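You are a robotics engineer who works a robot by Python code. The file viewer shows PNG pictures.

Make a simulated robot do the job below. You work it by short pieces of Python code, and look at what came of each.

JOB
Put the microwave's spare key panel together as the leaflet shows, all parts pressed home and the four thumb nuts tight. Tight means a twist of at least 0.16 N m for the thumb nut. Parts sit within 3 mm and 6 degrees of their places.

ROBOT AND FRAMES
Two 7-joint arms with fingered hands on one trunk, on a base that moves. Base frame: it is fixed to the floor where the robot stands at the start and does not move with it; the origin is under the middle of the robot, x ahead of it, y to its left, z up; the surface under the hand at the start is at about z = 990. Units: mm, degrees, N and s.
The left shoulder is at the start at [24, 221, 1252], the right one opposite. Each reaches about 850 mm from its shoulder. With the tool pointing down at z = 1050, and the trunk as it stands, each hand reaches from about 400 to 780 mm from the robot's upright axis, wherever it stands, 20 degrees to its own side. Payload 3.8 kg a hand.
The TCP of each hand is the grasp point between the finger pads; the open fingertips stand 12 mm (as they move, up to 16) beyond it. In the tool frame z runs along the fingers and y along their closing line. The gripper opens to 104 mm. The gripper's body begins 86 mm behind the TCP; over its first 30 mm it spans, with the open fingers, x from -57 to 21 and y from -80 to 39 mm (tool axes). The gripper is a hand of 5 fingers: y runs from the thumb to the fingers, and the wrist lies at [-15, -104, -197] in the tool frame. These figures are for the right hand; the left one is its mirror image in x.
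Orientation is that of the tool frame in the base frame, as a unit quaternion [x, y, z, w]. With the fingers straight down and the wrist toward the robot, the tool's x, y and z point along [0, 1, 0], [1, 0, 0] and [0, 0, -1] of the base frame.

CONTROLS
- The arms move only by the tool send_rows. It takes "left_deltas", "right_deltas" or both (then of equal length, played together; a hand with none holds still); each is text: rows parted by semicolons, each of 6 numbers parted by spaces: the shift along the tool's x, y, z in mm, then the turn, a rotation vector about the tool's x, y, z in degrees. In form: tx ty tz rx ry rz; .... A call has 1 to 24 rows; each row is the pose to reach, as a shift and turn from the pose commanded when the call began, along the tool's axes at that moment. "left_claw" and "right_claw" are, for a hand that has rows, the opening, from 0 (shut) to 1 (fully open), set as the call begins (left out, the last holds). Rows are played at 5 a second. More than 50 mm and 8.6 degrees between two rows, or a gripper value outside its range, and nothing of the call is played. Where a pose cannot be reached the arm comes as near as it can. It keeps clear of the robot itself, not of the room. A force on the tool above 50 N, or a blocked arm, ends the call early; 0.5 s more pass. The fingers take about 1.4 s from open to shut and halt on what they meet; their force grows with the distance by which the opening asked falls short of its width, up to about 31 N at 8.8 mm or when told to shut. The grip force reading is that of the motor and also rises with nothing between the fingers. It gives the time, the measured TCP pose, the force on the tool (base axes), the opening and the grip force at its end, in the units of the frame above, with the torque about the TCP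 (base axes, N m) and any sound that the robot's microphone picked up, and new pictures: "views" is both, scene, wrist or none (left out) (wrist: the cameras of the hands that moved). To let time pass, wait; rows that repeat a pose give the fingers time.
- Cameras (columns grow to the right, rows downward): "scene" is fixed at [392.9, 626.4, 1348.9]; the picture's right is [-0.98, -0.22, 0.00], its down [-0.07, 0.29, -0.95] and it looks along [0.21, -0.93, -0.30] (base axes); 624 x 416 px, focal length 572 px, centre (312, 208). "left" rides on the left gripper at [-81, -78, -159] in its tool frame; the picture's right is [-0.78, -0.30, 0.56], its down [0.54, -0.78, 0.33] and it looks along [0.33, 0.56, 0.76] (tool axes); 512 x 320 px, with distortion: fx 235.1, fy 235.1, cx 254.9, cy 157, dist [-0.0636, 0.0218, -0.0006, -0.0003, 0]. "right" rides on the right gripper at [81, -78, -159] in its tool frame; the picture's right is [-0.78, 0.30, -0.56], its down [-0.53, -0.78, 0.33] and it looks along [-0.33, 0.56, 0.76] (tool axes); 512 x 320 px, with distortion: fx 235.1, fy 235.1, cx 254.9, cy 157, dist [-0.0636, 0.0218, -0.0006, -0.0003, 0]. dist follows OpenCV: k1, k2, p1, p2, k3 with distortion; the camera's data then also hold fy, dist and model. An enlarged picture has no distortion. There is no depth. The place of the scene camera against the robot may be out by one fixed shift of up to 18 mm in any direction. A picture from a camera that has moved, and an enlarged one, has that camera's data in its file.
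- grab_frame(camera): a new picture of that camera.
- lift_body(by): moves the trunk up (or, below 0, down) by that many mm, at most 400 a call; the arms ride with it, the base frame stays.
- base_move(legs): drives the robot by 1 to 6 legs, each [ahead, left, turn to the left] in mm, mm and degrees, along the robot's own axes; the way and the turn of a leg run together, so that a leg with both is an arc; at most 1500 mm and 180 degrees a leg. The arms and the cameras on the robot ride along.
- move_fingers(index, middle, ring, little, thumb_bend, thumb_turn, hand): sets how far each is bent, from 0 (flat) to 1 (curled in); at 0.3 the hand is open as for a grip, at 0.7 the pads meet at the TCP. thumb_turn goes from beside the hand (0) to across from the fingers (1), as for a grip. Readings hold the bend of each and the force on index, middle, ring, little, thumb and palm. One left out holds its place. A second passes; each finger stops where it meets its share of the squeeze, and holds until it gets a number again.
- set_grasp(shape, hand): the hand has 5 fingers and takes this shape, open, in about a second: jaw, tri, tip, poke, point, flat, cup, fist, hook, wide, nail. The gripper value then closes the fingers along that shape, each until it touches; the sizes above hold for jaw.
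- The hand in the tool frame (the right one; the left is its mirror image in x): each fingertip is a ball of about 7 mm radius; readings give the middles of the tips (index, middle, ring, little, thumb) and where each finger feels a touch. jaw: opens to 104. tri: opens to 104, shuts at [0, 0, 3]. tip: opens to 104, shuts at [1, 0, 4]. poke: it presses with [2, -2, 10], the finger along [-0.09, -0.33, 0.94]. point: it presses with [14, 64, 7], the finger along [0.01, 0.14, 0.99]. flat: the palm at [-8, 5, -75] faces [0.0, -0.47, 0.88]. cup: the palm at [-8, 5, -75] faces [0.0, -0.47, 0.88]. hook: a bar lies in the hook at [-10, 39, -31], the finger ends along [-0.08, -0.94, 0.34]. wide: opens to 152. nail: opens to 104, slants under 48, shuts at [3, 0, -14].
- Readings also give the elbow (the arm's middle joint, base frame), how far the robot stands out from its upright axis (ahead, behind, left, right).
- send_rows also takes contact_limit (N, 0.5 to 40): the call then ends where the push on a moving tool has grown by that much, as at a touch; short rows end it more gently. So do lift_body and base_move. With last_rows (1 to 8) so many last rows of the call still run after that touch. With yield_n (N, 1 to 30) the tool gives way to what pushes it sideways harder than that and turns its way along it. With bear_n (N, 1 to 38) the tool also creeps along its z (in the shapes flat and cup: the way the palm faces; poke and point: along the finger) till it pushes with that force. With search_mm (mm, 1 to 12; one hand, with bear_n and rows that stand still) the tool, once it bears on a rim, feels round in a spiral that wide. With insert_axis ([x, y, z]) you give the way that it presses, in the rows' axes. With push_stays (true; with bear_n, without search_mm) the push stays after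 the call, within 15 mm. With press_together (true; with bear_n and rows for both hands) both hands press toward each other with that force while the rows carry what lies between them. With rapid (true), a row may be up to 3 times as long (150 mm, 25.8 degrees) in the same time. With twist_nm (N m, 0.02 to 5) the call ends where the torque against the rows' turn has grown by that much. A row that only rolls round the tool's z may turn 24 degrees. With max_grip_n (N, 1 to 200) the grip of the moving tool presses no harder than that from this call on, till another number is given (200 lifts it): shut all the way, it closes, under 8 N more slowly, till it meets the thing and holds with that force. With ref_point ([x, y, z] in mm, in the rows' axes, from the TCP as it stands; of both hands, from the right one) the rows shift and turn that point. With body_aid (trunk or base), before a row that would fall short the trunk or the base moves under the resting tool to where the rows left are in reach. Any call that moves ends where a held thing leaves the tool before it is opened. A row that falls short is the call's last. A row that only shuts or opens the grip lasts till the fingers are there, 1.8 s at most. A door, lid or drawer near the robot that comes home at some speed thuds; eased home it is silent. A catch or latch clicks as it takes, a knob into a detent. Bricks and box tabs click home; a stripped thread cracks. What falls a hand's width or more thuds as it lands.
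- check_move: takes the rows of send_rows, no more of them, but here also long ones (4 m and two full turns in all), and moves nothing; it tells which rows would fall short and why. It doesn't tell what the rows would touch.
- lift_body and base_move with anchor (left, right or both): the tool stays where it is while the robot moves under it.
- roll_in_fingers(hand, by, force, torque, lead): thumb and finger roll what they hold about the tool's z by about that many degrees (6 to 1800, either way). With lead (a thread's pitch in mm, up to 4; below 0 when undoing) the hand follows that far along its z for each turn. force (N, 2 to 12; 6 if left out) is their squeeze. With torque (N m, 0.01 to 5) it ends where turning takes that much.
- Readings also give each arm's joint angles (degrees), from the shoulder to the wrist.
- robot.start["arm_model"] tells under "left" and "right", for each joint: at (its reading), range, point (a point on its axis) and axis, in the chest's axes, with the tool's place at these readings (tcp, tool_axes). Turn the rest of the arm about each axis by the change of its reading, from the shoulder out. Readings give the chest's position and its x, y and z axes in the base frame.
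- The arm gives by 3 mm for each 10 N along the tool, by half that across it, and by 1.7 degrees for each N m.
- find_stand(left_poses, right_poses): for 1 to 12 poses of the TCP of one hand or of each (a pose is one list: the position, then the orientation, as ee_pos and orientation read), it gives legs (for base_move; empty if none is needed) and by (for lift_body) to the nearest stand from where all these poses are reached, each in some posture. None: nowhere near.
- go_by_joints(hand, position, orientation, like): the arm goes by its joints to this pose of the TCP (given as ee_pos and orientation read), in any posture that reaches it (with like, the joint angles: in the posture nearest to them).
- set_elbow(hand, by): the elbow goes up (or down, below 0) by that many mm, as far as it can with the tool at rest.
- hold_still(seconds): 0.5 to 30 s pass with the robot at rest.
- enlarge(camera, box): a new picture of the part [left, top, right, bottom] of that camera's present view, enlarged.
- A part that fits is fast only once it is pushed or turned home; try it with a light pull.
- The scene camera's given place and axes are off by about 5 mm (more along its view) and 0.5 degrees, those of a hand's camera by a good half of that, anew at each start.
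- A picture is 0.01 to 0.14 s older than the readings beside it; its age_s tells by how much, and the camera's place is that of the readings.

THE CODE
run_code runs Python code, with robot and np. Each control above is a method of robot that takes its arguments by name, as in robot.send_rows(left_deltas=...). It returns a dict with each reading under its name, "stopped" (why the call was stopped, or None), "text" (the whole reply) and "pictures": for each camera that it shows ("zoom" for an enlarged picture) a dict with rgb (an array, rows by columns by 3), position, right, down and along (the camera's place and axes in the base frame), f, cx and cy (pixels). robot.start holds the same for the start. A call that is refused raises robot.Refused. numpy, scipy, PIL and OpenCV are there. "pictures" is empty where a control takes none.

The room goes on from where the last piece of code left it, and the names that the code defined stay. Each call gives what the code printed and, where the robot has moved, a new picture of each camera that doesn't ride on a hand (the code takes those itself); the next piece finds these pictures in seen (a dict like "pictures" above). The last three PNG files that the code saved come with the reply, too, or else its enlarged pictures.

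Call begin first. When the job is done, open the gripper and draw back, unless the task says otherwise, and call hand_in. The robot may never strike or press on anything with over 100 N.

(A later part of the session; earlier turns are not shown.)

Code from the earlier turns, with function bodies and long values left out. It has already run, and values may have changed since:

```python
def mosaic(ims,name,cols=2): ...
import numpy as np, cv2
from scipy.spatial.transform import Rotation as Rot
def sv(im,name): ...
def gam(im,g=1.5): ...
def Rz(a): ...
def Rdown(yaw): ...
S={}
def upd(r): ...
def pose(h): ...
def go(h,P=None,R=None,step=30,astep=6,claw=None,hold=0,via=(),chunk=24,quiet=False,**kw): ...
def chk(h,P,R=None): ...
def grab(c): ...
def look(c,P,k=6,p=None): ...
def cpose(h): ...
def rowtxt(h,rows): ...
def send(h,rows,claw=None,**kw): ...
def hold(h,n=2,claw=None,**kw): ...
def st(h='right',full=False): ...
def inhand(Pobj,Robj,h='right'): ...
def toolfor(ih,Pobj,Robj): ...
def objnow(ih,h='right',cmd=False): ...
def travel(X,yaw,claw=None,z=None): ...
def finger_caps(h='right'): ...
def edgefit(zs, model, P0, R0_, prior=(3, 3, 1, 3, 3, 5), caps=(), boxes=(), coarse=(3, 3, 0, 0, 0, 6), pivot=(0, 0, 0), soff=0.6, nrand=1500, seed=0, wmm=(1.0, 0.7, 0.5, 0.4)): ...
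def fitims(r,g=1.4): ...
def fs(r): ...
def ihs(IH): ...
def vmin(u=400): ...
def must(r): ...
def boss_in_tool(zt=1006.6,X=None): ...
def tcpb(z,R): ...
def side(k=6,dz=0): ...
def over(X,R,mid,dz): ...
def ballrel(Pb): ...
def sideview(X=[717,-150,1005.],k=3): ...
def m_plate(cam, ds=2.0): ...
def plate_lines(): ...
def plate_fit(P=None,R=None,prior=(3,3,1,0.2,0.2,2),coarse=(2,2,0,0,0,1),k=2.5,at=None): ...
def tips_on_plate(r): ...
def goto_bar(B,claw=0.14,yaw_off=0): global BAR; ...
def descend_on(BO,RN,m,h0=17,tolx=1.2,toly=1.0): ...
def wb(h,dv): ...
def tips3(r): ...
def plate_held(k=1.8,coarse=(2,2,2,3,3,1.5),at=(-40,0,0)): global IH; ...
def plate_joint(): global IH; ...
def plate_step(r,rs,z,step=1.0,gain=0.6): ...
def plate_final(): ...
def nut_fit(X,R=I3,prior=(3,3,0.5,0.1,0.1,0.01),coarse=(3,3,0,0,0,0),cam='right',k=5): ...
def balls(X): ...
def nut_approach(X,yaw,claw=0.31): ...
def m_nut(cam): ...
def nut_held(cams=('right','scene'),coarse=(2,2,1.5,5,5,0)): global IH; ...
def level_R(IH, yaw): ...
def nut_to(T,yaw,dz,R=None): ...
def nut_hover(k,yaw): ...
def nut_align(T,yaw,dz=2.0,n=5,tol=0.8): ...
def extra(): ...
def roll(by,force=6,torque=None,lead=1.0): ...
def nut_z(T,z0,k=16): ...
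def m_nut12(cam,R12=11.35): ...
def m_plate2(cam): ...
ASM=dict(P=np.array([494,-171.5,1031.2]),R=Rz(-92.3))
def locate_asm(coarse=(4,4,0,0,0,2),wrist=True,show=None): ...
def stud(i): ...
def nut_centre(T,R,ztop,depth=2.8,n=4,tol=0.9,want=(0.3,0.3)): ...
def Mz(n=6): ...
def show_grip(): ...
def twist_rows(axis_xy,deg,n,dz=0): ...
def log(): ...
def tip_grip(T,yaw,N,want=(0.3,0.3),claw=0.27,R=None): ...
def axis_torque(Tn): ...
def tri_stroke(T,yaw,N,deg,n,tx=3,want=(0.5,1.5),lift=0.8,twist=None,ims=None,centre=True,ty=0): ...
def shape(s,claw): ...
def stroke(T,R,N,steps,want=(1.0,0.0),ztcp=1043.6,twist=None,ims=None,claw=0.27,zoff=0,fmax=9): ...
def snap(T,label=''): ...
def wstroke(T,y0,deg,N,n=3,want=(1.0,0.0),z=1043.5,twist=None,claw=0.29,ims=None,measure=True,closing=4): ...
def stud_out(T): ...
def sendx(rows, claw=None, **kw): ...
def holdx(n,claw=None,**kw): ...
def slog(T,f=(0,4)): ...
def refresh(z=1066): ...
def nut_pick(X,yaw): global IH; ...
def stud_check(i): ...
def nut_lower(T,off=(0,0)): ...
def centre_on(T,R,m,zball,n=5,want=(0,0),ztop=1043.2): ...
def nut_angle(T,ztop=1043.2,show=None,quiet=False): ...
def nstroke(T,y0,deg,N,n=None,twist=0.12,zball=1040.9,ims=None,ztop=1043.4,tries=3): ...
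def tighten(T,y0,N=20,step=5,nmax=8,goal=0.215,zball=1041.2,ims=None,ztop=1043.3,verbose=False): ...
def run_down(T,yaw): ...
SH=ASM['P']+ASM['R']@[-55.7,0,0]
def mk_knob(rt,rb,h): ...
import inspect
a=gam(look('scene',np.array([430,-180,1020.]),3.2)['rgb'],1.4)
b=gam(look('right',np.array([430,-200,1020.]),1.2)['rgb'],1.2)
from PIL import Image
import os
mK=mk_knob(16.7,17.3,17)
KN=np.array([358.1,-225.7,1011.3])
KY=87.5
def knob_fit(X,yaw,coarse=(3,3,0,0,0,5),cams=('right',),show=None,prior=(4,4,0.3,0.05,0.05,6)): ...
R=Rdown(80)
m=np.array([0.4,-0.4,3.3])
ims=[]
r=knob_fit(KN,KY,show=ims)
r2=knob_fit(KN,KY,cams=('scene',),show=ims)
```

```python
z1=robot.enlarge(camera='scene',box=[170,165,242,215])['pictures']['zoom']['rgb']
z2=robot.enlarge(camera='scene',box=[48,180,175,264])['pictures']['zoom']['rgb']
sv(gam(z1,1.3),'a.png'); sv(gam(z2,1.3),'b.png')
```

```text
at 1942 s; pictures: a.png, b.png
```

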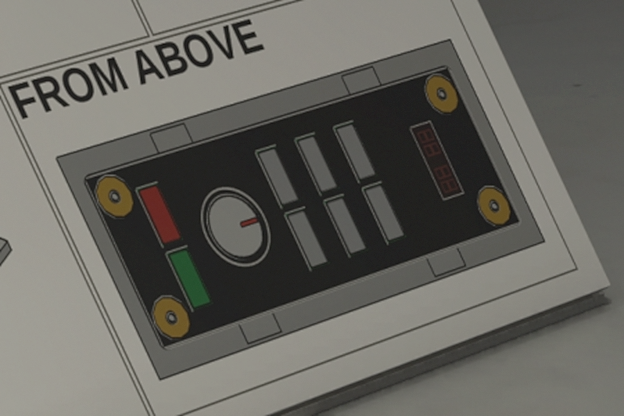

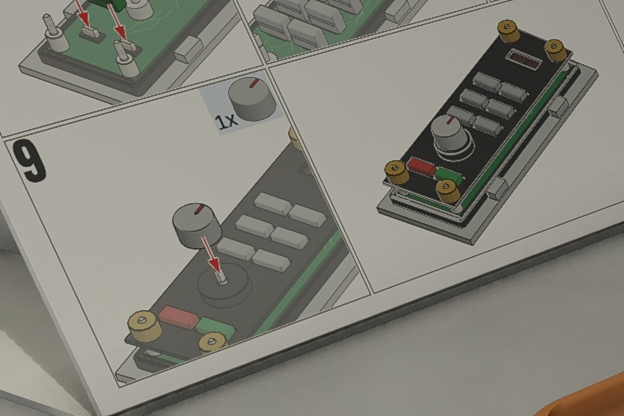

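```python
KN=r['P'].copy(); KN[2]=1011.3; KY=r['yaw']
def knob_approach(yaw,dz=-5.5):
    global KN,KY
    R=Rdown(yaw); m=np.array([0.4,-0.4,3.3])
    must(go('right',over(KN,R,m,9),R,step=4,hold=1,contact_limit=4,quiet=True))
    for i in range(4):
        r=knob_fit(KN,KY); KN=r['P'].copy(); KN[2]=1011.3; KY=r['yaw']; a,b=balls(KN); e=(a+b)/2; et=R.T@e; print('  off',et.round(1),'inl %.2f'%r['inl'],(R.T@a).round(1),(R.T@b).round(1))
        if abs(et[0])<1.0 and abs(et[1])<1.5: break
        p,R_=cpose('right'); d=np.array([-0.6*e[0],-0.6*e[1],0]); send('right',[(p+d+[0,0,1.5],R_),(p+d,R_),(p+d,R_)],contact_limit=5)
    S['right_touch']=[None]*5
    p,R_=cpose('right'); go('right',p+[0,0,dz-9],None,step=1.2,contact_limit=2.5,hold=1)
    ims=[]; r=knob_fit(KN,KY,show=ims); a,b=balls(r['P']); print(fs(r),'idx',(R.T@a).round(1),'th',(R.T@b).round(1),S['right_touch'])
    return r,ims
hold('right',3,claw=0.44)
r,ims=knob_approach(80)
mosaic(ims+[sideview(KN,8)],'a.png')
```

```text
off [ 0.9  1.2 -7.4] inl 0.96 [ 0.8 31.5 -7.2] [  1.  -29.2  -7.6]
r t=1948 p=[ 358.8 -224.1 1009.6] (-cmd [0.4 0.5 0.7]) yaw=79.8 z=[0.1 0.1] F=[ 0.6  0.8 -0.4] M=[0.02 0.02 0.01] w=44.8 g=0.1 elb=[  37. -420. 1188.] stop=None
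P=[ 357.26 -224.58 1011.53] rot=[87.3  0.   0. ] inl=0.94 n=156 rms=0.10 off=[0. 0. 0.] idx [-1.4 30.7  5.6] th [ -1.2 -30.    5.1] [None, None, None, None, None]
at 1948 s; pictures: scene, a.png
```

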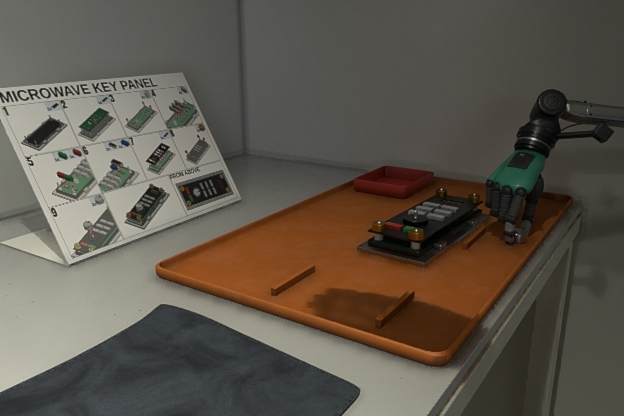

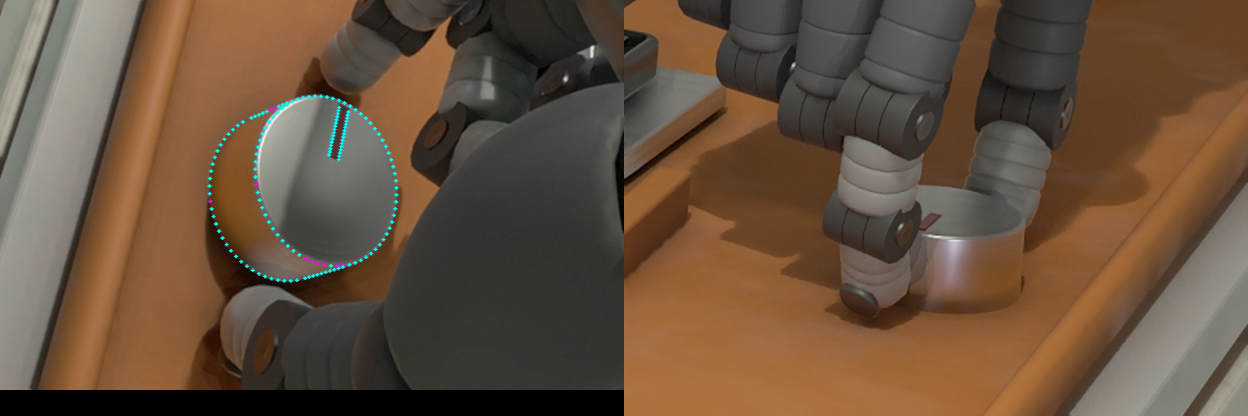

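```python
hold('right',6,claw=0.0,max_grip_n=6); st('right',True)
r=knob_fit(KN,KY); a,b=balls(r['P']); R=pose('right')[1]; print(fs(r),(R.T@a).round(1),(R.T@b).round(1))
IH=inhand(r['P'],r['R'])
p,R=cpose('right'); must(go('right',p+[0,0,7],None,step=3,hold=1,quiet=True))
def knob_held(cams=('right','scene'),coarse=(2,2,1.5,4,4,4),show=None):
    global IH
    P,R=objnow(IH); zs=[]
    for c in cams: grab(c); zs.append(look(c,P+[0,0,-7],3.5 if c=='right' else 11))
    caps=finger_caps()
    r=edgefit(zs[:1],mK,P,R,prior=(3,3,1.5,4,4,5),coarse=coarse,caps=caps,nrand=1200,pivot=(0,0,-5))
    if len(zs)>1:
        rs=edgefit(zs[1:],mK,r['P'],r['R'],prior=(2,1.5,2,2,2,2),coarse=(2.5,0,2.5,0,0,0),caps=caps,pivot=(0,0,-5),nrand=300)
        r=edgefit(zs,mK,r['P'],r['R'],prior=(2,2,2,3,3,3),coarse=None,caps=caps,pivot=(0,0,-5),x0=np.r_[np.zeros(6),rs['P']-r['P']],soff=0.8)
    IH=inhand(r['P'],r['R']); r['yaw']=Rot.from_matrix(r['R']).as_euler('ZYX',degrees=True)[0]
    print(fs(r),ihs(IH),'w',S['right_gripper_width'],S['right_finger forces'])
    if show is not None: show+=fitims(r)
    return r
ims=[]; r=knob_held(show=ims); mosaic(ims,'a.png')
```

```text
r t=1950 p=[ 359.4 -223.4 1009.5] (-cmd [0.8 1.  0.5]) yaw=79.8 z=[0.1 0.1] F=[-1.  -0.8 -0.5] M=[ 0.04 -0.01 -0.01] w=32.0 g=6.0 elb=[  37. -420. 1188.] stop=None
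   q=[30.5, 74.9, -27.3, 104.1, 109.6, -75.6, -61.8] ff=[5.4, 0.0, 0.1, 0.0, 5.4, 0.0] tips=[[0.8, 22.3, 3.2], [-8.4, -2.1, -58.3], [-24.3, -6.0, -64.7], [-35.4, -5.2, -68.9], [-0.7, -21.6, 2.9]]
P=[ 358.68 -223.39 1011.44] rot=[86.8 -0.   0. ] inl=0.94 n=115 rms=0.11 off=[0. 0. 0.] [ 0.1 22.4  5.1] [ -1.4 -21.5   4.8]
P=[ 357.42 -224.18 1019.45] rot=[88.2 -1.   1.1] inl=0.88 n=196 rms=0.10 off=[ 0.69  0.46 -0.47] t=[ 1.  -0.1 -3.3] up=[-1.4 -0.7] turn=81.7 w 32.0 [5.4, 0.0, 0.0, 0.0, 5.4, 0.0]
at 1951 s; pictures: scene, a.png
```

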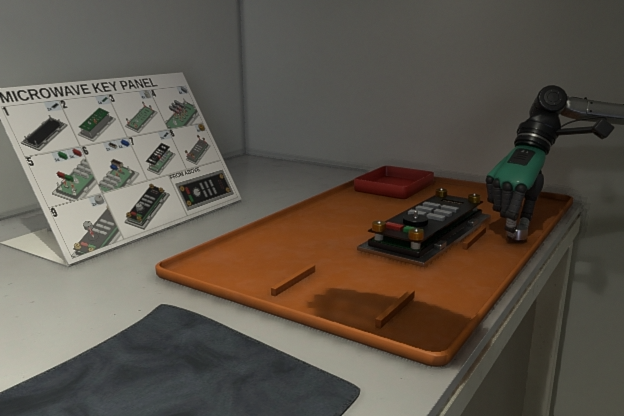

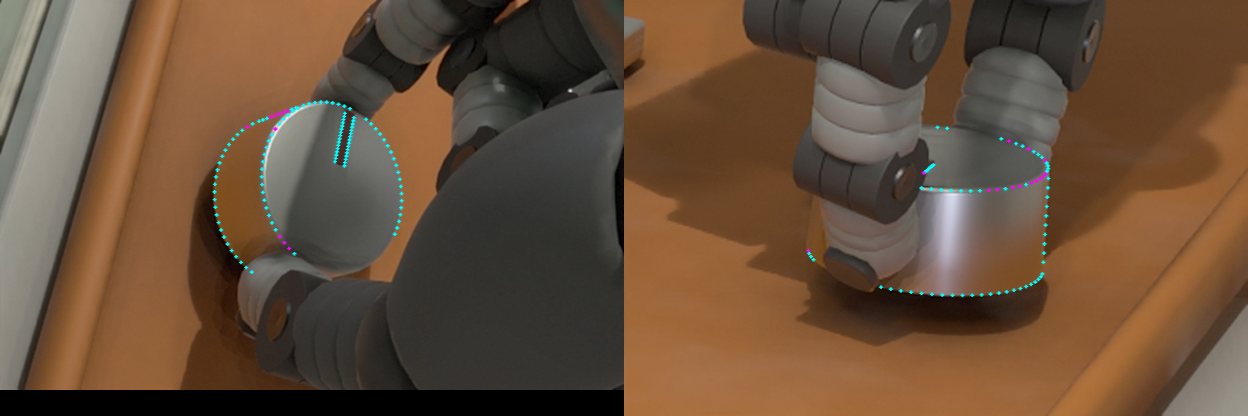

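```python
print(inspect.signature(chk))
p,R=cpose('right')
rows=[(p.copy(),Rdown(y)) for y in np.linspace(80,-50,20)[1:]]
try:
    print(robot.check_move(right_deltas=rowtxt('right',rows))['text'][:600])
except Exception as e: print(e)
```

```text
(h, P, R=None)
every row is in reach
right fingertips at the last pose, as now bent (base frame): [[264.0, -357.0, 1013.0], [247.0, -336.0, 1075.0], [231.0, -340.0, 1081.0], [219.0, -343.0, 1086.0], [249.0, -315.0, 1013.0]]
at 1951 s; pictures: scene
```

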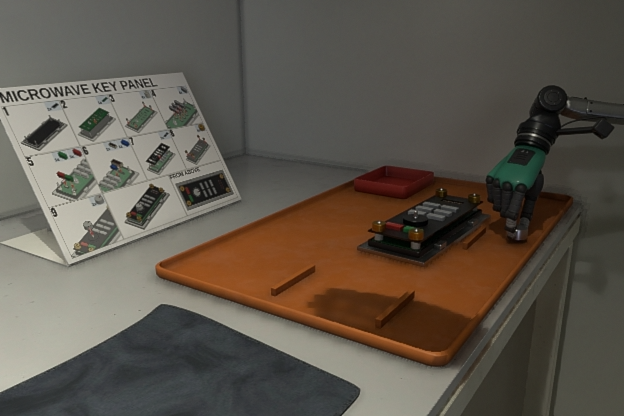

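```python
for y in (35,-10,-50):
    must(go('right',None,y,astep=6,hold=1,quiet=True)); st('right',True); print(vmin())
ims=[]; r=knob_held(show=ims); mosaic(ims,'a.png')
```

```text
r t=1953 p=[ 358.7 -223.8 1017.3] (-cmd [0.1 0.5 1. ]) yaw=35.0 z=[-0.   0.4] F=[0.4 0.  0. ] M=[-0.01  0.01 -0.02] w=32.0 g=6.2 elb=[ -10. -434. 1283.] stop=None
   q=[20.3, 97.4, -28.1, 123.1, 94.9, -40.7, -6.8] ff=[5.4, 0.0, 0.0, 0.1, 5.3, 0.0] tips=[[0.8, 22.3, 3.2], [-8.8, -3.5, -58.4], [-24.5, -5.2, -65.5], [-37.4, -5.7, -70.0], [-0.7, -21.6, 2.9]]
-496.63452047667994
r t=1955 p=[ 358.4 -223.9 1017.7] (-cmd [-0.1  0.3  1.1]) yaw=-10.0 z=[ 0.2 -0.1] F=[ 1.   0.8 -0.4] M=[ 0.03 -0.01 -0.01] w=32.0 g=6.1 elb=[   4. -433. 1246.] stop=None
   q=[23.4, 88.7, -29.3, 134.7, 50.0, -66.0, 64.4] ff=[5.4, 0.0, 0.0, 0.0, 5.3, 0.1] tips=[[0.8, 22.3, 3.2], [-8.8, -3.5, -58.4], [-24.5, -5.2, -65.5], [-37.4, -5.7, -70.0], [-0.7, -21.6, 2.9]]
-495.63452047667994
r t=1957 p=[ 357.9 -223.8 1015.7] (-cmd [-0.4  0.2 -0.7]) yaw=-50.0 z=[-0.1 -0.1] F=[ 1.6 -0.  -0.5] M=[ 0.   -0.01  0.01] w=32.0 g=6.3 elb=[  67. -391. 1136.] stop=None
   q=[32.5, 62.8, -33.3, 131.4, 33.1, -110.1, 91.6] ff=[5.5, 0.0, 0.1, 0.1, 5.4, 0.1] tips=[[0.8, 22.3, 3.2], [-8.8, -3.5, -58.4], [-24.5, -5.2, -65.5], [-37.4, -5.7, -70.0], [-0.7, -21.6, 2.9]]
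-465.63452047667994
P=[ 359.02 -225.2  1019.34] rot=[-42.6  -1.4  -0.1] inl=0.92 n=219 rms=0.10 off=[-0.3   0.08 -0.31] t=[-0.1  1.7 -3.6] up=[-0.2 -1.4] turn=82.6 w 32.0 [5.5, 0.0, 0.1, 0.1, 5.4, 0.1]
at 1957 s; pictures: scene, a.png
```

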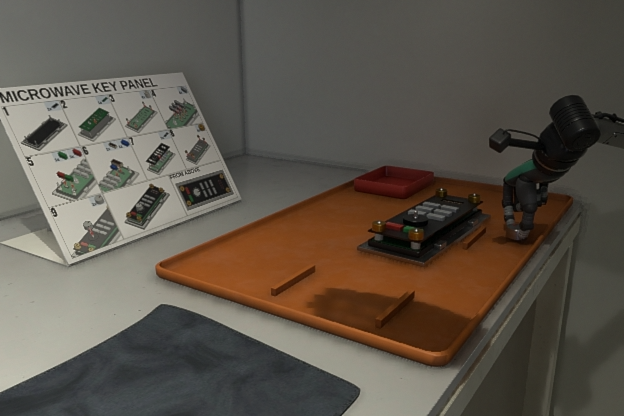

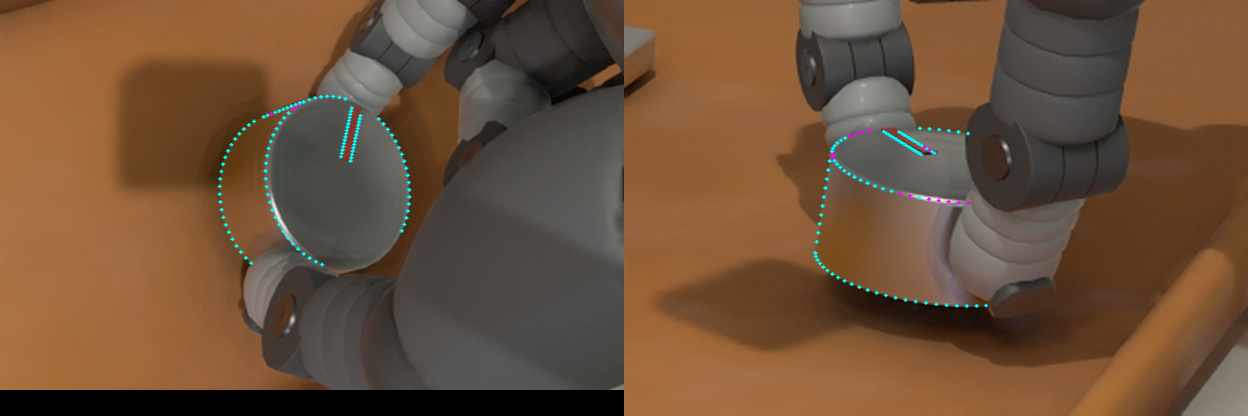

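```python
p,R=cpose('right'); go('right',p+[0,0,-11],None,step=0.9,contact_limit=2.0)
r=knob_held(cams=('right',))
hold('right',5,claw=0.46); st('right')
p,R=cpose('right'); must(go('right',p+[0,0,24],None,step=5,hold=1,quiet=True))
KN=np.array([r['P'][0],r['P'][1],1011.3]); KY=r['yaw']
r=knob_fit(KN,KY); print(fs(r)); KN[:2]=r['P'][:2]; KY=r['yaw']
must(go('right',None,62,astep=6,hold=1,quiet=True)); st('right',True)
ims=[]; r=knob_fit(KN,KY,show=ims); print(fs(r)); KN[:2]=r['P'][:2]; KY=r['yaw']; r2=knob_fit(KN,KY,cams=('scene',),show=ims); print(fs(r2)); mosaic(ims,'a.png')
```

```text
r t=1960 p=[ 358.7 -225.4 1007.1] (-cmd [ 0.4 -1.4  0. ]) yaw=-49.7 z=[-0.1 -0.3] F=[ 0.3 -0.3  1.9] M=[ 0.01 -0.01  0.02] w=32.6 g=6.2 elb=[  66. -394. 1136.] stop=stopped in row 13 (right hand): the force on the tool changed by as much as was asked; the commanded pose now lies on the row's line, as far along as the tool got
   | stopped in row 13 (right hand): the force on the tool changed by as much as was asked; the commanded pose now lies on the row's line, as far along as the tool got
P=[ 358.47 -224.41 1011.72] rot=[-41.9  -0.3  -0.5] inl=0.96 n=113 rms=0.09 off=[0. 0. 0.] t=[ 0.4 -1.  -4.6] up=[ 0.1 -0.1] turn=82.1 w 32.6 [5.5, 0.0, 0.0, 0.0, 5.4, 0.0]
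r t=1962 p=[ 358.8 -225.5 1006.6] (-cmd [ 0.3 -1.2 -0.2]) yaw=-49.7 z=[-0.1 -0.3] F=[-0.4  0.7  0.3] M=[ 0.02 -0.02  0.02] w=48.0 g=0.1 elb=[  66. -394. 1136.] stop=None
P=[ 357.18 -224.76 1011.6 ] rot=[-41.1  -0.   -0. ] inl=0.96 n=151 rms=0.10 off=[0. 0. 0.]
r t=1968 p=[ 358.3 -224.6 1031.5] (-cmd [-0.1 -0.2  0.3]) yaw=62.3 z=[0.  0.2] F=[ 0.   0.2 -0.2] M=[-0.    0.01  0.  ] w=48.0 g=0.0 elb=[  11. -433. 1231.] stop=None
   q=[24.5, 84.9, -23.5, 112.0, 110.1, -61.8, -44.3] ff=[0.0, 0.0, 0.0, 0.0, 0.1, 0.1] tips=[[-0.2, 30.1, 3.7], [-9.1, -4.7, -46.8], [-24.6, -7.0, -56.2], [-36.1, -7.6, -62.9], [-0.1, -32.5, 3.4]]
P=[ 358.63 -223.92 1011.45] rot=[-38.6   0.    0. ] inl=0.96 n=157 rms=0.09 off=[0. 0. 0.]
P=[ 358.4  -225.2  1011.44] rot=[-41.7  -0.   -0. ] inl=0.91 n=155 rms=0.12 off=[0. 0. 0.]
at 1968 s; pictures: scene, a.png
```

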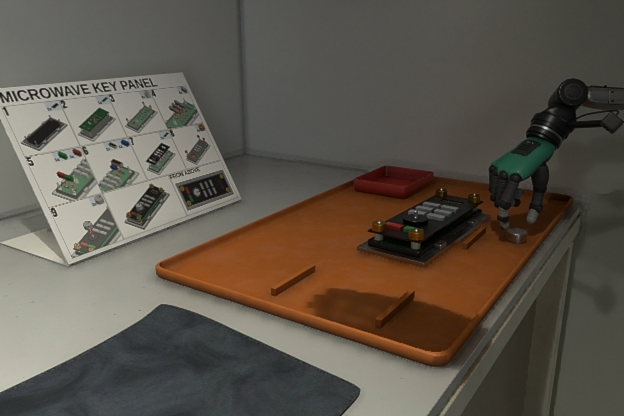

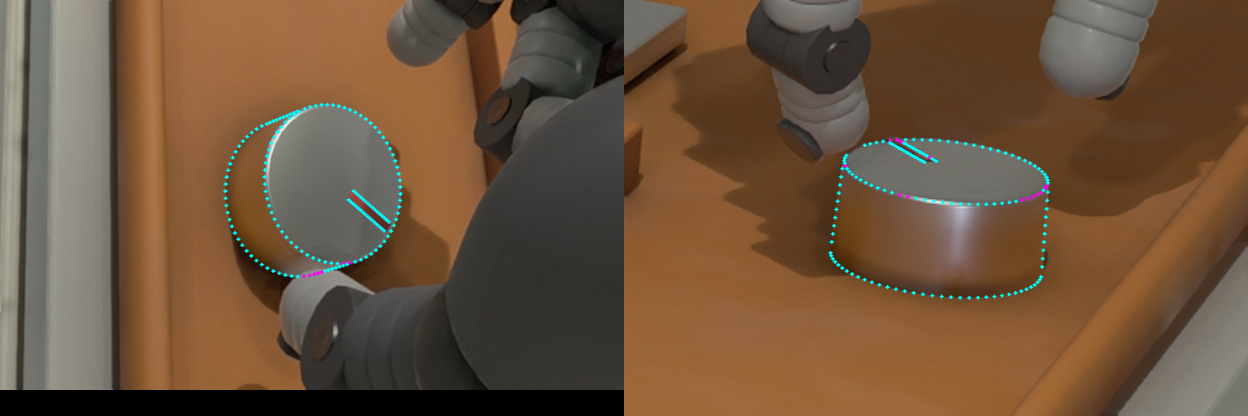

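```python
def mk_knob2(rt,rb,h,pz=0.4,pw=1.1):
    m0=mk_knob(rt,rb,h)
    def m(cam):
        o=m0(cam); k=o[:,6]==1.5; o[k,2]=pz; o[k,1]=np.sign(o[k,1])*pw; return o
    return m
zw=look('right',KN+[0,0,-6],3.5); zs_=look('scene',KN+[0,0,-6],10); caps=finger_caps()
for rt,rb,h,pz in [(16.7,17.3,17,0.05),(16.7,17.3,17,0.4),(17,17,17,0.3),(17,17,16,0.3),(17,17,18,0.3),(17,17.5,17,0.3),(16.5,17.5,17,0.3),(16.5,17,17,0.3),(17,17,17,0.6),(17,17,17,0.0)]:
    M=mk_knob2(rt,rb,h,pz); o=[]
    for z in (zw,zs_):
        r=edgefit([z],M,KN,Rz(-40),prior=(3,3,1,0.05,0.05,6),coarse=(1.5,1.5,0.5,0,0,3),caps=caps,nrand=400); o.append(fs(r)[:78])
    print(rt,rb,h,pz,'\n   ',o[0],'\n   ',o[1])
mosaic([gam(look('right',KN+[0,0,-6],6)['rgb'],1.3),gam(look('scene',KN+[0,0,-6],16)['rgb'],1.3)],'a.png')
```

```text
16.7 17.3 17 0.05 
    P=[ 358.41 -223.97 1011.8 ] rot=[-38.6   0.    0. ] inl=0.95 n=157 rms=0.08 of 
    P=[ 358.01 -223.43 1012.07] rot=[-40.  -0.  -0.] inl=0.83 n=157 rms=0.11 off=[
16.7 17.3 17 0.4 
    P=[ 358.39 -223.99 1011.83] rot=[-39.6   0.    0. ] inl=0.94 n=157 rms=0.08 of 
    P=[ 358.01 -223.42 1012.08] rot=[-37.4  -0.   -0. ] inl=0.87 n=155 rms=0.11 of
17 17 17 0.3 
    P=[ 358.41 -223.93 1011.32] rot=[-38.2   0.   -0. ] inl=0.93 n=157 rms=0.11 of 
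    P=[ 358.07 -223.62 1011.84] rot=[-39.2  -0.   -0. ] inl=0.88 n=156 rms=0.10 of
17 17 16 0.3 
    P=[ 357.77 -224.11 1012.05] rot=[-37.5   0.   -0. ] inl=0.87 n=156 rms=0.13 of 
    P=[ 358.11 -223.81 1011.75] rot=[-39.3  -0.   -0. ] inl=0.73 n=157 rms=0.11 of
17 17 18 0.3 
    P=[ 359.07 -223.74 1010.53] rot=[-38.9   0.    0. ] inl=0.92 n=157 rms=0.09 of 
    P=[ 358.53 -225.47 1011.4 ] rot=[-38.2  -0.   -0. ] inl=0.68 n=154 rms=0.13 of
17 17.5 17 0.3 
    P=[ 359.31 -223.72 1010.24] rot=[-39.   0.   0.] inl=0.92 n=157 rms=0.08 off=[ 
    P=[ 358.61 -225.92 1011.2 ] rot=[-38.1  -0.   -0. ] inl=0.89 n=154 rms=0.11 of
16.5 17.5 17 0.3 
    P=[ 358.36 -224.03 1012.2 ] rot=[-40.  -0.   0.] inl=0.92 n=156 rms=0.10 off=[ 
    P=[ 358.03 -223.66 1012.1 ] rot=[-37.3  -0.   -0. ] inl=0.81 n=156 rms=0.09 of
16.5 17 17 0.3 
    P=[ 357.48 -224.27 1013.24] rot=[-39.1   0.    0. ] inl=0.94 n=157 rms=0.09 of 
    P=[ 357.56 -221.76 1012.61] rot=[-38.5  -0.   -0. ] inl=0.76 n=159 rms=0.14 of
17 17 17 0.6 
    P=[ 358.41 -223.93 1011.28] rot=[-38.9   0.   -0. ] inl=0.93 n=157 rms=0.10 of 
    P=[ 358.06 -223.57 1011.86] rot=[-37.3  -0.   -0. ] inl=0.91 n=155 rms=0.12 of
17 17 17 0.0 
    P=[ 358.45 -223.91 1011.26] rot=[-37.5   0.   -0. ] inl=0.92 n=156 rms=0.10 of 
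    P=[ 358.09 -223.7  1011.84] rot=[-41.6  -0.   -0. ] inl=0.89 n=155 rms=0.11 of
at 1968 s; pictures: a.png
```

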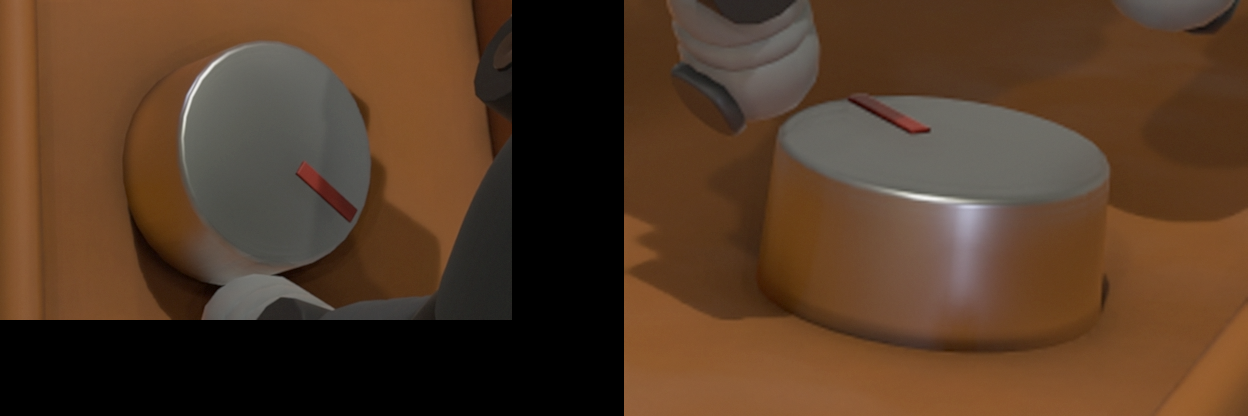

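```python
mK=mk_knob2(16.8,17.3,17,0.35)
KN=np.array([358.4,-224.3,1011.4]); KY=-39
hold('right',2,claw=0.44)
r,ims=knob_approach(62,dz=-6)
a,b=balls(r['P']); R=pose('right')[1]; e=R.T@(a+b)/2
print(e)
if abs(e[0])>1.3:
    p,R_=cpose('right'); d=-(a+b)/2*0.6; d[2]=0; send('right',[(p+d+[0,0,1.5],R_),(p+d,R_),(p+d,R_)],contact_limit=5)
    ims=[]; r=knob_fit(KN,KY,show=ims); a,b=balls(r['P']); print(R.T@a,R.T@b)
mosaic(ims+[sideview(KN,8)],'a.png')
```

```text
off [-0.3  2.4 -9.5] inl 0.98 [-0.6 32.4 -9.3] [  0.  -27.7  -9.8]
  off [ 0.2  0.  -9.6] inl 0.97 [-0.1 30.1 -9.4] [  0.6 -30.   -9.9]
r t=1974 p=[ 358.7 -224.7 1009. ] (-cmd [ 0.2  0.3 -0. ]) yaw=62.1 z=[-0.1  0.1] F=[ 0.   0.  -0.7] M=[-0.03  0.02  0.04] w=46.3 g=0.0 elb=[  11. -433. 1225.] stop=None
P=[ 358.12 -225.76 1011.42] rot=[-39.1   0.   -0. ] inl=0.98 n=146 rms=0.08 off=[0. 0. 0.] idx [-0.4 30.4  6.3] th [  0.2 -29.7   5.9] [None, None, None, None, None]
[-0.12  0.33  6.07]
at 1974 s; pictures: scene, a.png
```

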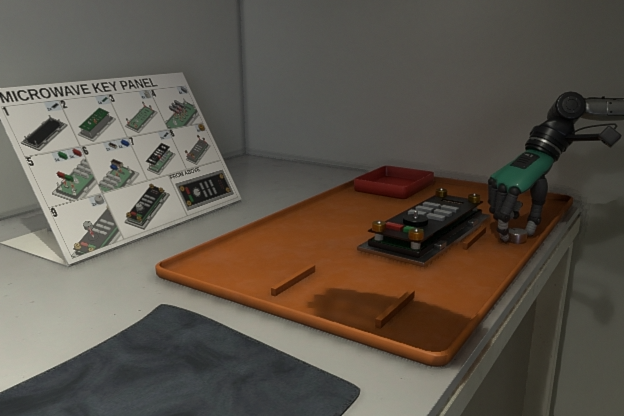

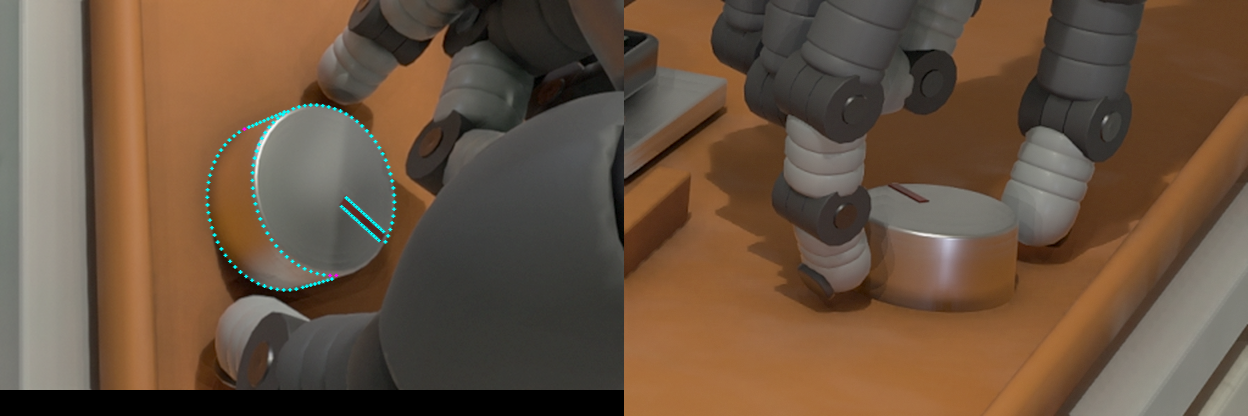

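```python
hold('right',6,claw=0.0,max_grip_n=6); st('right',True)
r=knob_fit(r['P'],KY); a,b=balls(r['P']); R=pose('right')[1]; print(fs(r),(R.T@a).round(1),(R.T@b).round(1))
IH=inhand(r['P'],r['R'])
p,R=cpose('right'); must(go('right',p+[0,0,10],None,step=3,hold=1,quiet=True))
ims=[]; r=knob_held(show=ims); mosaic(ims,'a.png')
w=robot.hold_still(seconds=2); upd(w); st('right')
```

```text
r t=1976 p=[ 358.6 -224.7 1008.7] (-cmd [ 0.1  0.3 -0.3]) yaw=62.1 z=[-0.1  0.1] F=[-0.3 -0.1  0.1] M=[ 0.   -0.03  0.02] w=31.4 g=5.7 elb=[  11. -433. 1225.] stop=None
   q=[22.4, 84.5, -24.8, 111.5, 109.2, -59.2, -46.0] ff=[5.0, 0.0, 0.0, 0.0, 5.1, 0.1] tips=[[0.1, 22.3, 2.9], [-7.5, -3.4, -57.4], [-24.8, -6.0, -64.3], [-36.0, -7.4, -70.2], [0.1, -22.2, 2.8]]
P=[ 358.23 -225.53 1011.48] rot=[-38.8   0.    0. ] inl=0.97 n=109 rms=0.09 off=[0. 0. 0.] [ 0.2 23.2  5.7] [  0.2 -21.3   5.6]
P=[ 358.42 -224.25 1022.37] rot=[-37.6   0.6   0.4] inl=0.87 n=217 rms=0.09 off=[ 0.09  0.13 -0.23] t=[-0.4 -0.6 -2.3] up=[-0.4 -0.3] turn=-170.2 w 31.4 [5.0, 0.1, 0.1, 0.0, 5.2, 0.1]
r t=1979 p=[ 358.3 -223.6 1019.9] (-cmd [-0.2  1.1  0.7]) yaw=62.1 z=[-0.1  0.1] F=[-0.3 -0.6  0.3] M=[-0.02 -0.01  0.03] w=31.4 g=5.9 elb=[   8. -432. 1227.] stop=None
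at 1979 s; pictures: scene, a.png
```

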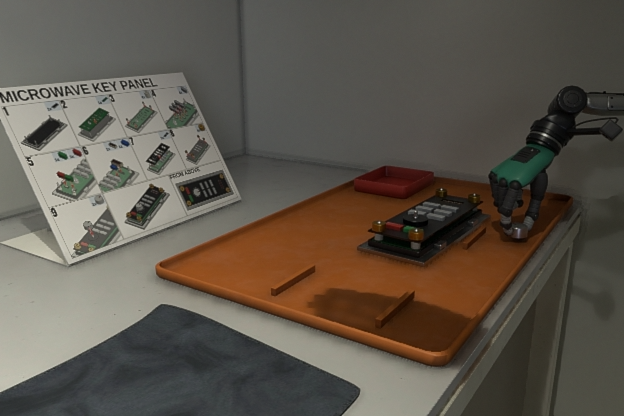

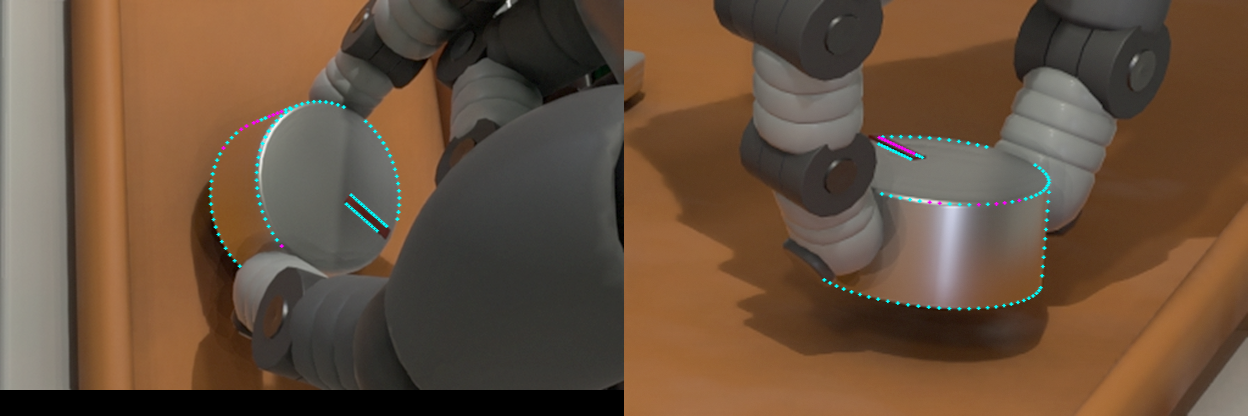

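```python
KT=ASM['yaw']; print(KT)
P,R=toolfor(IH,[358.4,-224.3,1022.4],Rz(KT)); print(P,R.round(3))
must(go('right',P,R,astep=5,hold=1,quiet=True)); r=knob_held()
assert abs(IH[0][2]+2.5)<2.5
P,R=toolfor(IH,[SH[0],SH[1],1052+17+30],Rz(KT)); p,_=cpose('right')
must(go('right',[p[0],p[1],P[2]],None,step=12,quiet=True))
must(go('right',P,R,step=15,hold=1,quiet=True)); st('right',True)
ims=[]; r=knob_held(show=ims)
ims+=[gam(look('right',SH,4)['rgb'],1.5),gam(look('scene',SH+[0,0,10],8)['rgb'],1.5)]
mosaic(ims,'a.png')
```

```text
-92.62171190290513
[ 358.91 -223.88 1020.12] [[-0.12  0.99 -0.01]
 [ 0.99  0.12 -0.01]
 [-0.01 -0.01 -1.  ]]
P=[ 357.41 -224.86 1022.02] rot=[-94.5  -0.4   0.4] inl=0.95 n=240 rms=0.09 off=[1.2  0.24 0.44] t=[-1.  -1.6 -1.5] up=[ 0.  -0.6] turn=-168.7 w 31.4 [5.0, 0.1, 0.0, 0.0, 5.0, 0.0]
r t=1987 p=[ 499.8 -116.3 1096.4] (-cmd [ 0.1 -0.6 -0.7]) yaw=8.4 z=[-0.5 -0.1] F=[-0.1 -0.1  0.7] M=[-0.02 -0.02  0.02] w=28.7 g=6.2 elb=[ 175. -323. 1142.] stop=None
   q=[56.2, 41.7, -36.4, 103.5, 47.4, -89.2, 29.5] ff=[5.0, 0.0, 0.0, 0.1, 4.9, 0.0] tips=[[0.9, 21.9, 4.5], [-9.5, -1.9, -59.4], [-24.8, -3.7, -65.1], [-37.3, -6.1, -71.2], [-0.2, -21.9, 2.7]]
P=[ 499.7  -117.13 1098.69] rot=[-90.6  -0.8  -1.5] inl=0.89 n=235 rms=0.10 off=[0.19 0.21 0.23] t=[-0.9 -0.2 -2.3] up=[0.5 1.1] turn=-171.0 w 28.7 [5.0, 0.0, 0.0, 0.1, 4.9, 0.0]
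at 1987 s; pictures: scene, a.png
```

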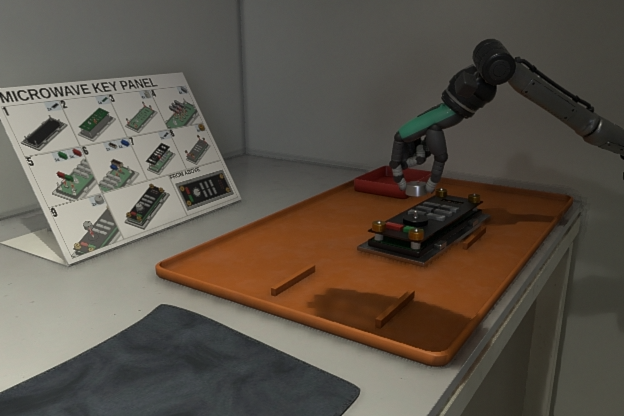

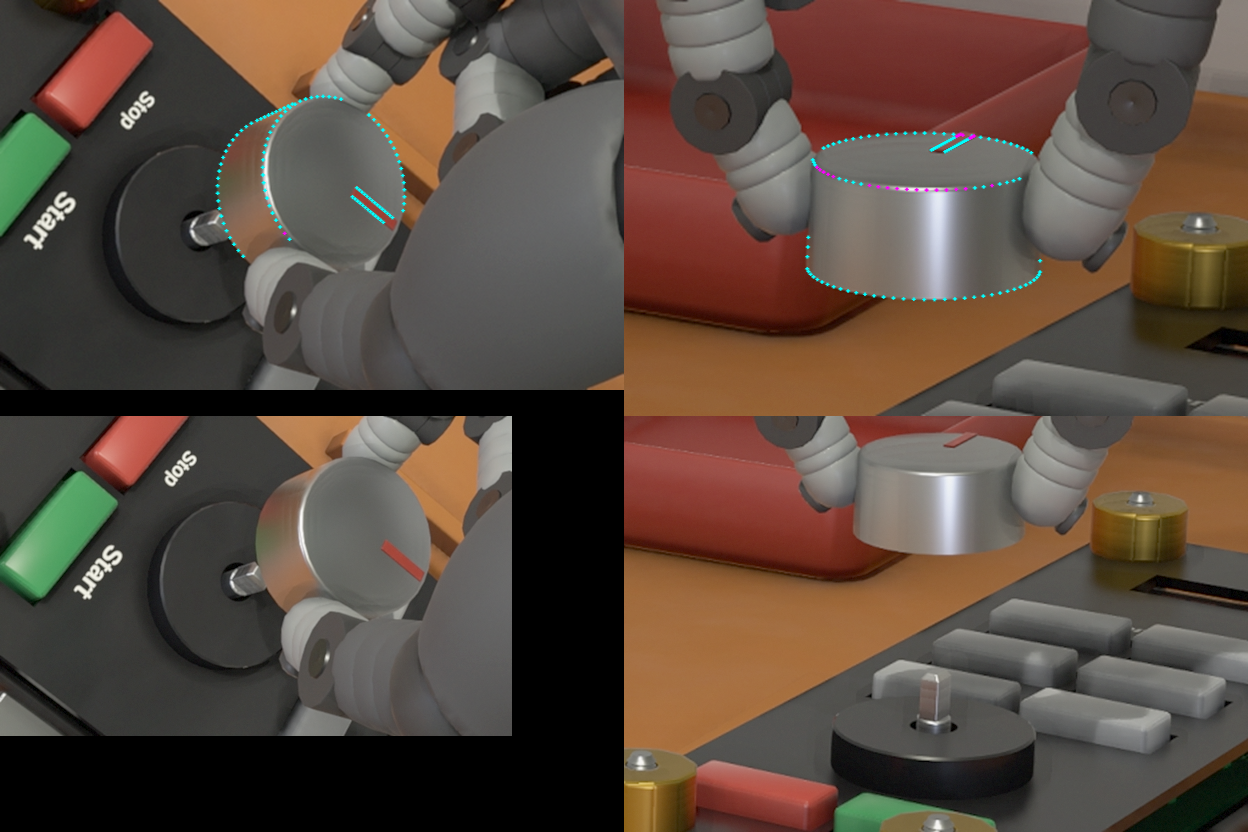

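```python
def mk_boss(rb=21,rh=4.8,shaft=True):
    # origin: centre of the boss top (z 1040.4)
    def m(cam):
        c=np.arctan2(cam[1],cam[0]); out=[]
        for a in np.linspace(0,2*np.pi,90,endpoint=False):
            d=[-np.sin(a),np.cos(a),0]; vis=np.cos(a-c)*np.hypot(cam[0],cam[1])>rb*1.05
            if vis: out.append([rb*np.cos(a),rb*np.sin(a),-9.2,*d,0.7]); out.append([(rb-0.15)*np.cos(a),(rb-0.15)*np.sin(a),-0.15,*d,1.0])
            else: out.append([(rb-0.1)*np.cos(a),(rb-0.1)*np.sin(a),-0.1,*d,1.0])
        D=np.hypot(cam[0],cam[1])
        for s in (1,-1):
            a=c+s*np.arccos(rb/D)
            for t in np.linspace(0.15,0.85,6): out.append([rb*np.cos(a),rb*np.sin(a),-9.2*t,0,0,1,1.0])
        if shaft:
            cs=np.array([[3,2],[3,-2],[-3,2],[-3,-2.]]); n=np.array([-np.sin(c),np.cos(c)]); k=cs@n
            for q in (cs[k.argmax()],cs[k.argmin()]):
                for zz in np.linspace(2.5,9.5,12): out.append([q[0]*0.95,q[1]*0.95,zz,0,0,1,1.5])
            for s in (1,-1):
                for zz in np.linspace(-0.3,0.7,3): out.append([3.5*s*n[0],3.5*s*n[1],zz,0,0,1,1.0])
        return np.array(out)
    return m
mB=mk_boss()
def knob_caps(P,R): return [(P+R@[0,0,-2],P+R@[0,0,-15],18.5)]
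print(finger_caps()[:1])
BO=np.array([SH[0],SH[1],1040.4])
def boss_fit(c,kc=(),show=None,X=None,coarse=(2,2,0,0,0,0),pz=0.02):
    X=BO if X is None else X
    z=look(c,X+[0,0,2],4 if c=='right' else 13)
    r=edgefit([z],mB,X,Rz(KT),prior=(4,4,pz,0.02,0.02,0.05),coarse=coarse,caps=list(finger_caps())+list(kc),nrand=500)
    if show is not None: show+=fitims(r)
    return r
ims=[]
kc=knob_caps(r['P'],r['R'])
for c in ('right','scene'):
    b=boss_fit(c,kc,ims); print(c,fs(b))
mosaic(ims,'a.png')
```

```text
[(array([ 521.25, -112.19, 1091.71]), array([ 529.63, -110.94, 1108.64]), 8.3)]
right P=[ 497.98 -117.45 1040.4 ] rot=[-92.6  -0.    0. ] inl=0.92 n=131 rms=0.13 off=[0. 0. 0.]
scene P=[ 497.45 -115.23 1040.4 ] rot=[-92.6  -0.    0. ] inl=0.74 n=176 rms=0.12 off=[0. 0. 0.]
at 1987 s; pictures: a.png
```

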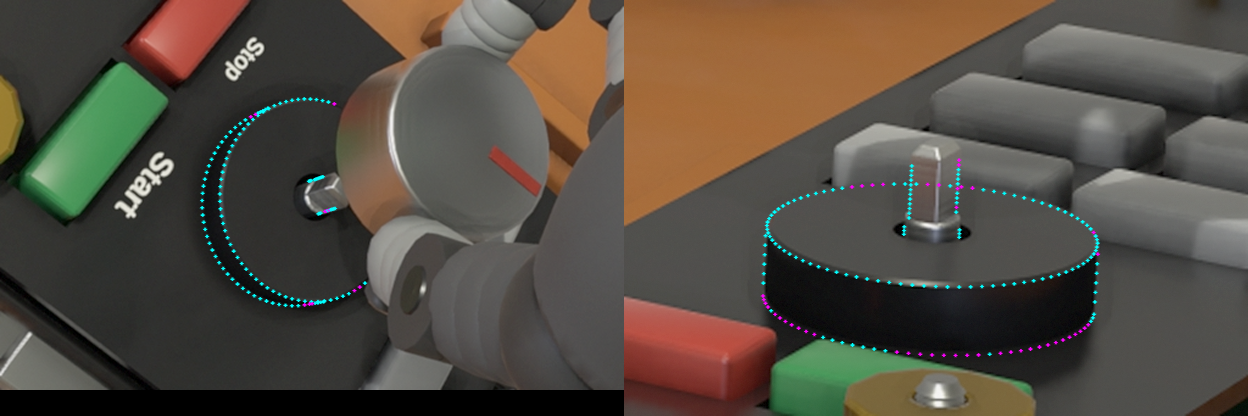

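```python
_mb=mk_boss
def mk_boss2(hb,rb=21):
    m0=_mb(rb)
    def m(cam):
        o=m0(cam); k=(o[:,2]<-0.5); o[k,2]*=hb/9.2; return o
    return m
for hb in (8,8.5,9,9.5):
    mB=mk_boss2(hb)
    print(hb,[fs(boss_fit(c,kc))[:75] for c in ('right','scene')])
```

```text
8 ['P=[ 497.89 -117.37 1040.4 ] rot=[-92.6  -0.    0. ] inl=0.92 n=132 rms=0.08', 'P=[ 497.3 -114.9 1040.4] rot=[-92.6  -0.    0. ] inl=0.69 n=176 rms=0.11 of']
8.5 ['P=[ 497.94 -117.41 1040.4 ] rot=[-92.6  -0.    0. ] inl=0.91 n=132 rms=0.10', 'P=[ 497.38 -115.12 1040.4 ] rot=[-92.6  -0.    0. ] inl=0.89 n=176 rms=0.11']
9 ['P=[ 497.97 -117.44 1040.4 ] rot=[-92.6  -0.    0. ] inl=0.90 n=132 rms=0.12', 'P=[ 497.5  -115.37 1040.4 ] rot=[-92.6  -0.    0. ] inl=0.81 n=176 rms=0.14']
9.5 ['P=[ 498.   -117.47 1040.4 ] rot=[-92.6  -0.    0. ] inl=0.81 n=131 rms=0.13', 'P=[ 497.41 -115.17 1040.4 ] rot=[-92.6  -0.    0. ] inl=0.82 n=176 rms=0.12']
at 1987 s; pictures: 3971_zoom.png, 3972_zoom.png, 3973_zoom.png
```

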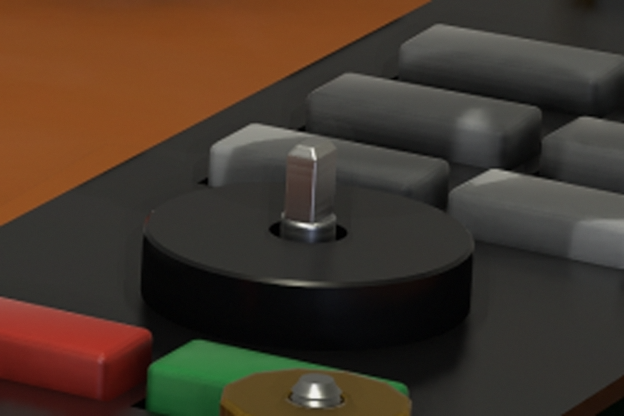

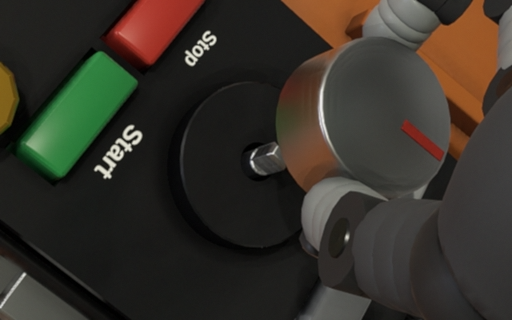

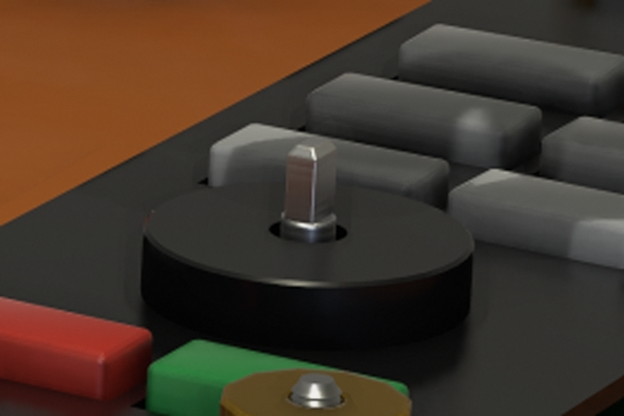

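```python
mB=mk_boss2(8.5); BO=np.array([498.1,-117.5,1039.8]); TIP=BO+[0,0,11.6]
BOS=boss_fit('scene',kc)['P'].copy(); print('scene boss',BOS)
def rel(show=None):
    r=knob_held(show=show)
    kc=knob_caps(r['P'],r['R']); Kb=r['P']+r['R']@[0,0,-17]
    bw=boss_fit('right',kc,show,coarse=(1.5,1.5,0,0,0,0))
    A=[];y=[]
    for c,B,K in (('right',bw['P'],Kb),('scene',BOS,Kb+r['x'][6:9])):
        cam=look(c,K,4)['position'] if False else CAMP(c)
        l=(K-cam)/np.linalg.norm(K-cam); Pm=np.eye(3)-np.outer(l,l)
        A.append(Pm); y.append(Pm@(K-B))
    d=np.linalg.lstsq(np.vstack(A),np.concatenate(y),rcond=None)[0]; res=np.vstack(A)@d-np.concatenate(y)
    d=d-[0,0,11.6]
    print('  boss(w)',bw['P'].round(1),'inl %.2f n %d'%(bw['inl'],bw['n']),'| knob bottom - tip',d.round(2),'res %.2f'%np.linalg.norm(res),'yaw err %.1f'%(r['yaw']-KT),'tilt',np.degrees(r['R'][:2,2]).round(1))
    r['d']=d; return r
z=look('right',BO,4); print(z.keys(), z['position'])
```

```text
scene boss [ 498.08 -116.75 1039.8 ]
dict_keys(['position', 'right', 'down', 'along', 'f', 'cx', 'cy', 'age_s', 'rgb', 'cam', 'raw']) [ 409.44  -46.44 1255.15]
at 1987 s; pictures: 3974_zoom.png, 3975_zoom.png
```

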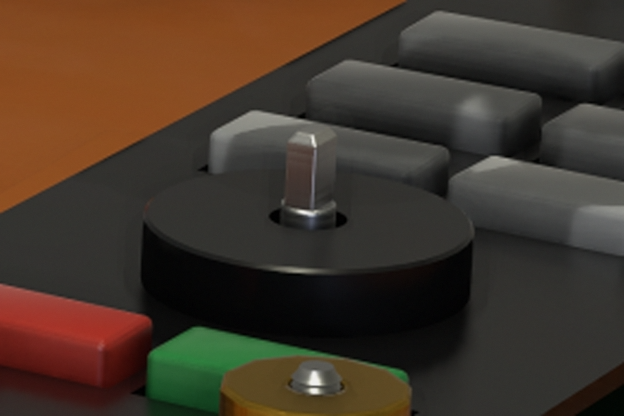

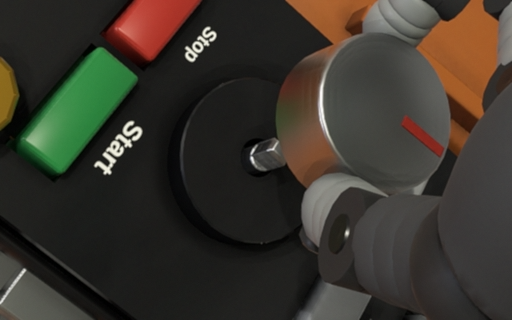

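```python
def CAMP(c): return look(c,BO,4)['position']
r=rel()
P,R=toolfor(IH,TIP+[0,0,17+5],Rz(KT))
must(go('right',P,R,step=3,hold=1,contact_limit=3,quiet=True))
ims=[]; r=rel(ims); mosaic(ims[:3]+[gam(look('scene',TIP+[0,0,3],12)['rgb'],1.5)],'a.png')
```

```text
P=[ 499.64 -117.1  1098.73] rot=[-90.5  -0.8  -1.5] inl=0.89 n=235 rms=0.10 off=[0.22 0.22 0.22] t=[-0.8 -0.3 -2.3] up=[0.5 1.1] turn=-171.2 w 28.7 [5.0, 0.0, 0.0, 0.1, 4.9, 0.0]
  boss(w) [ 498.1 -117.6 1039.8] inl 0.92 n 132 | knob bottom - tip [ 0.93  0.43 30.77] res 0.11 yaw err 2.2 tilt [1.5 0.8]
P=[ 498.97 -118.5  1072.42] rot=[-93.8   0.8  -0.7] inl=0.93 n=238 rms=0.10 off=[-0.84 -0.02 -0.71] t=[-1.6  1.5 -2.7] up=[-0.3  1.2] turn=-169.7 w 29.6 [5.2, 0.0, 0.1, 0.1, 5.2, 0.0]
  boss(w) [ 499.7 -118.1 1039.8] inl 0.95 n 84 | knob bottom - tip [-0.7  -0.29  3.72] res 0.07 yaw err -1.2 tilt [ 0.6 -0.8]
at 1989 s; pictures: scene, a.png
```

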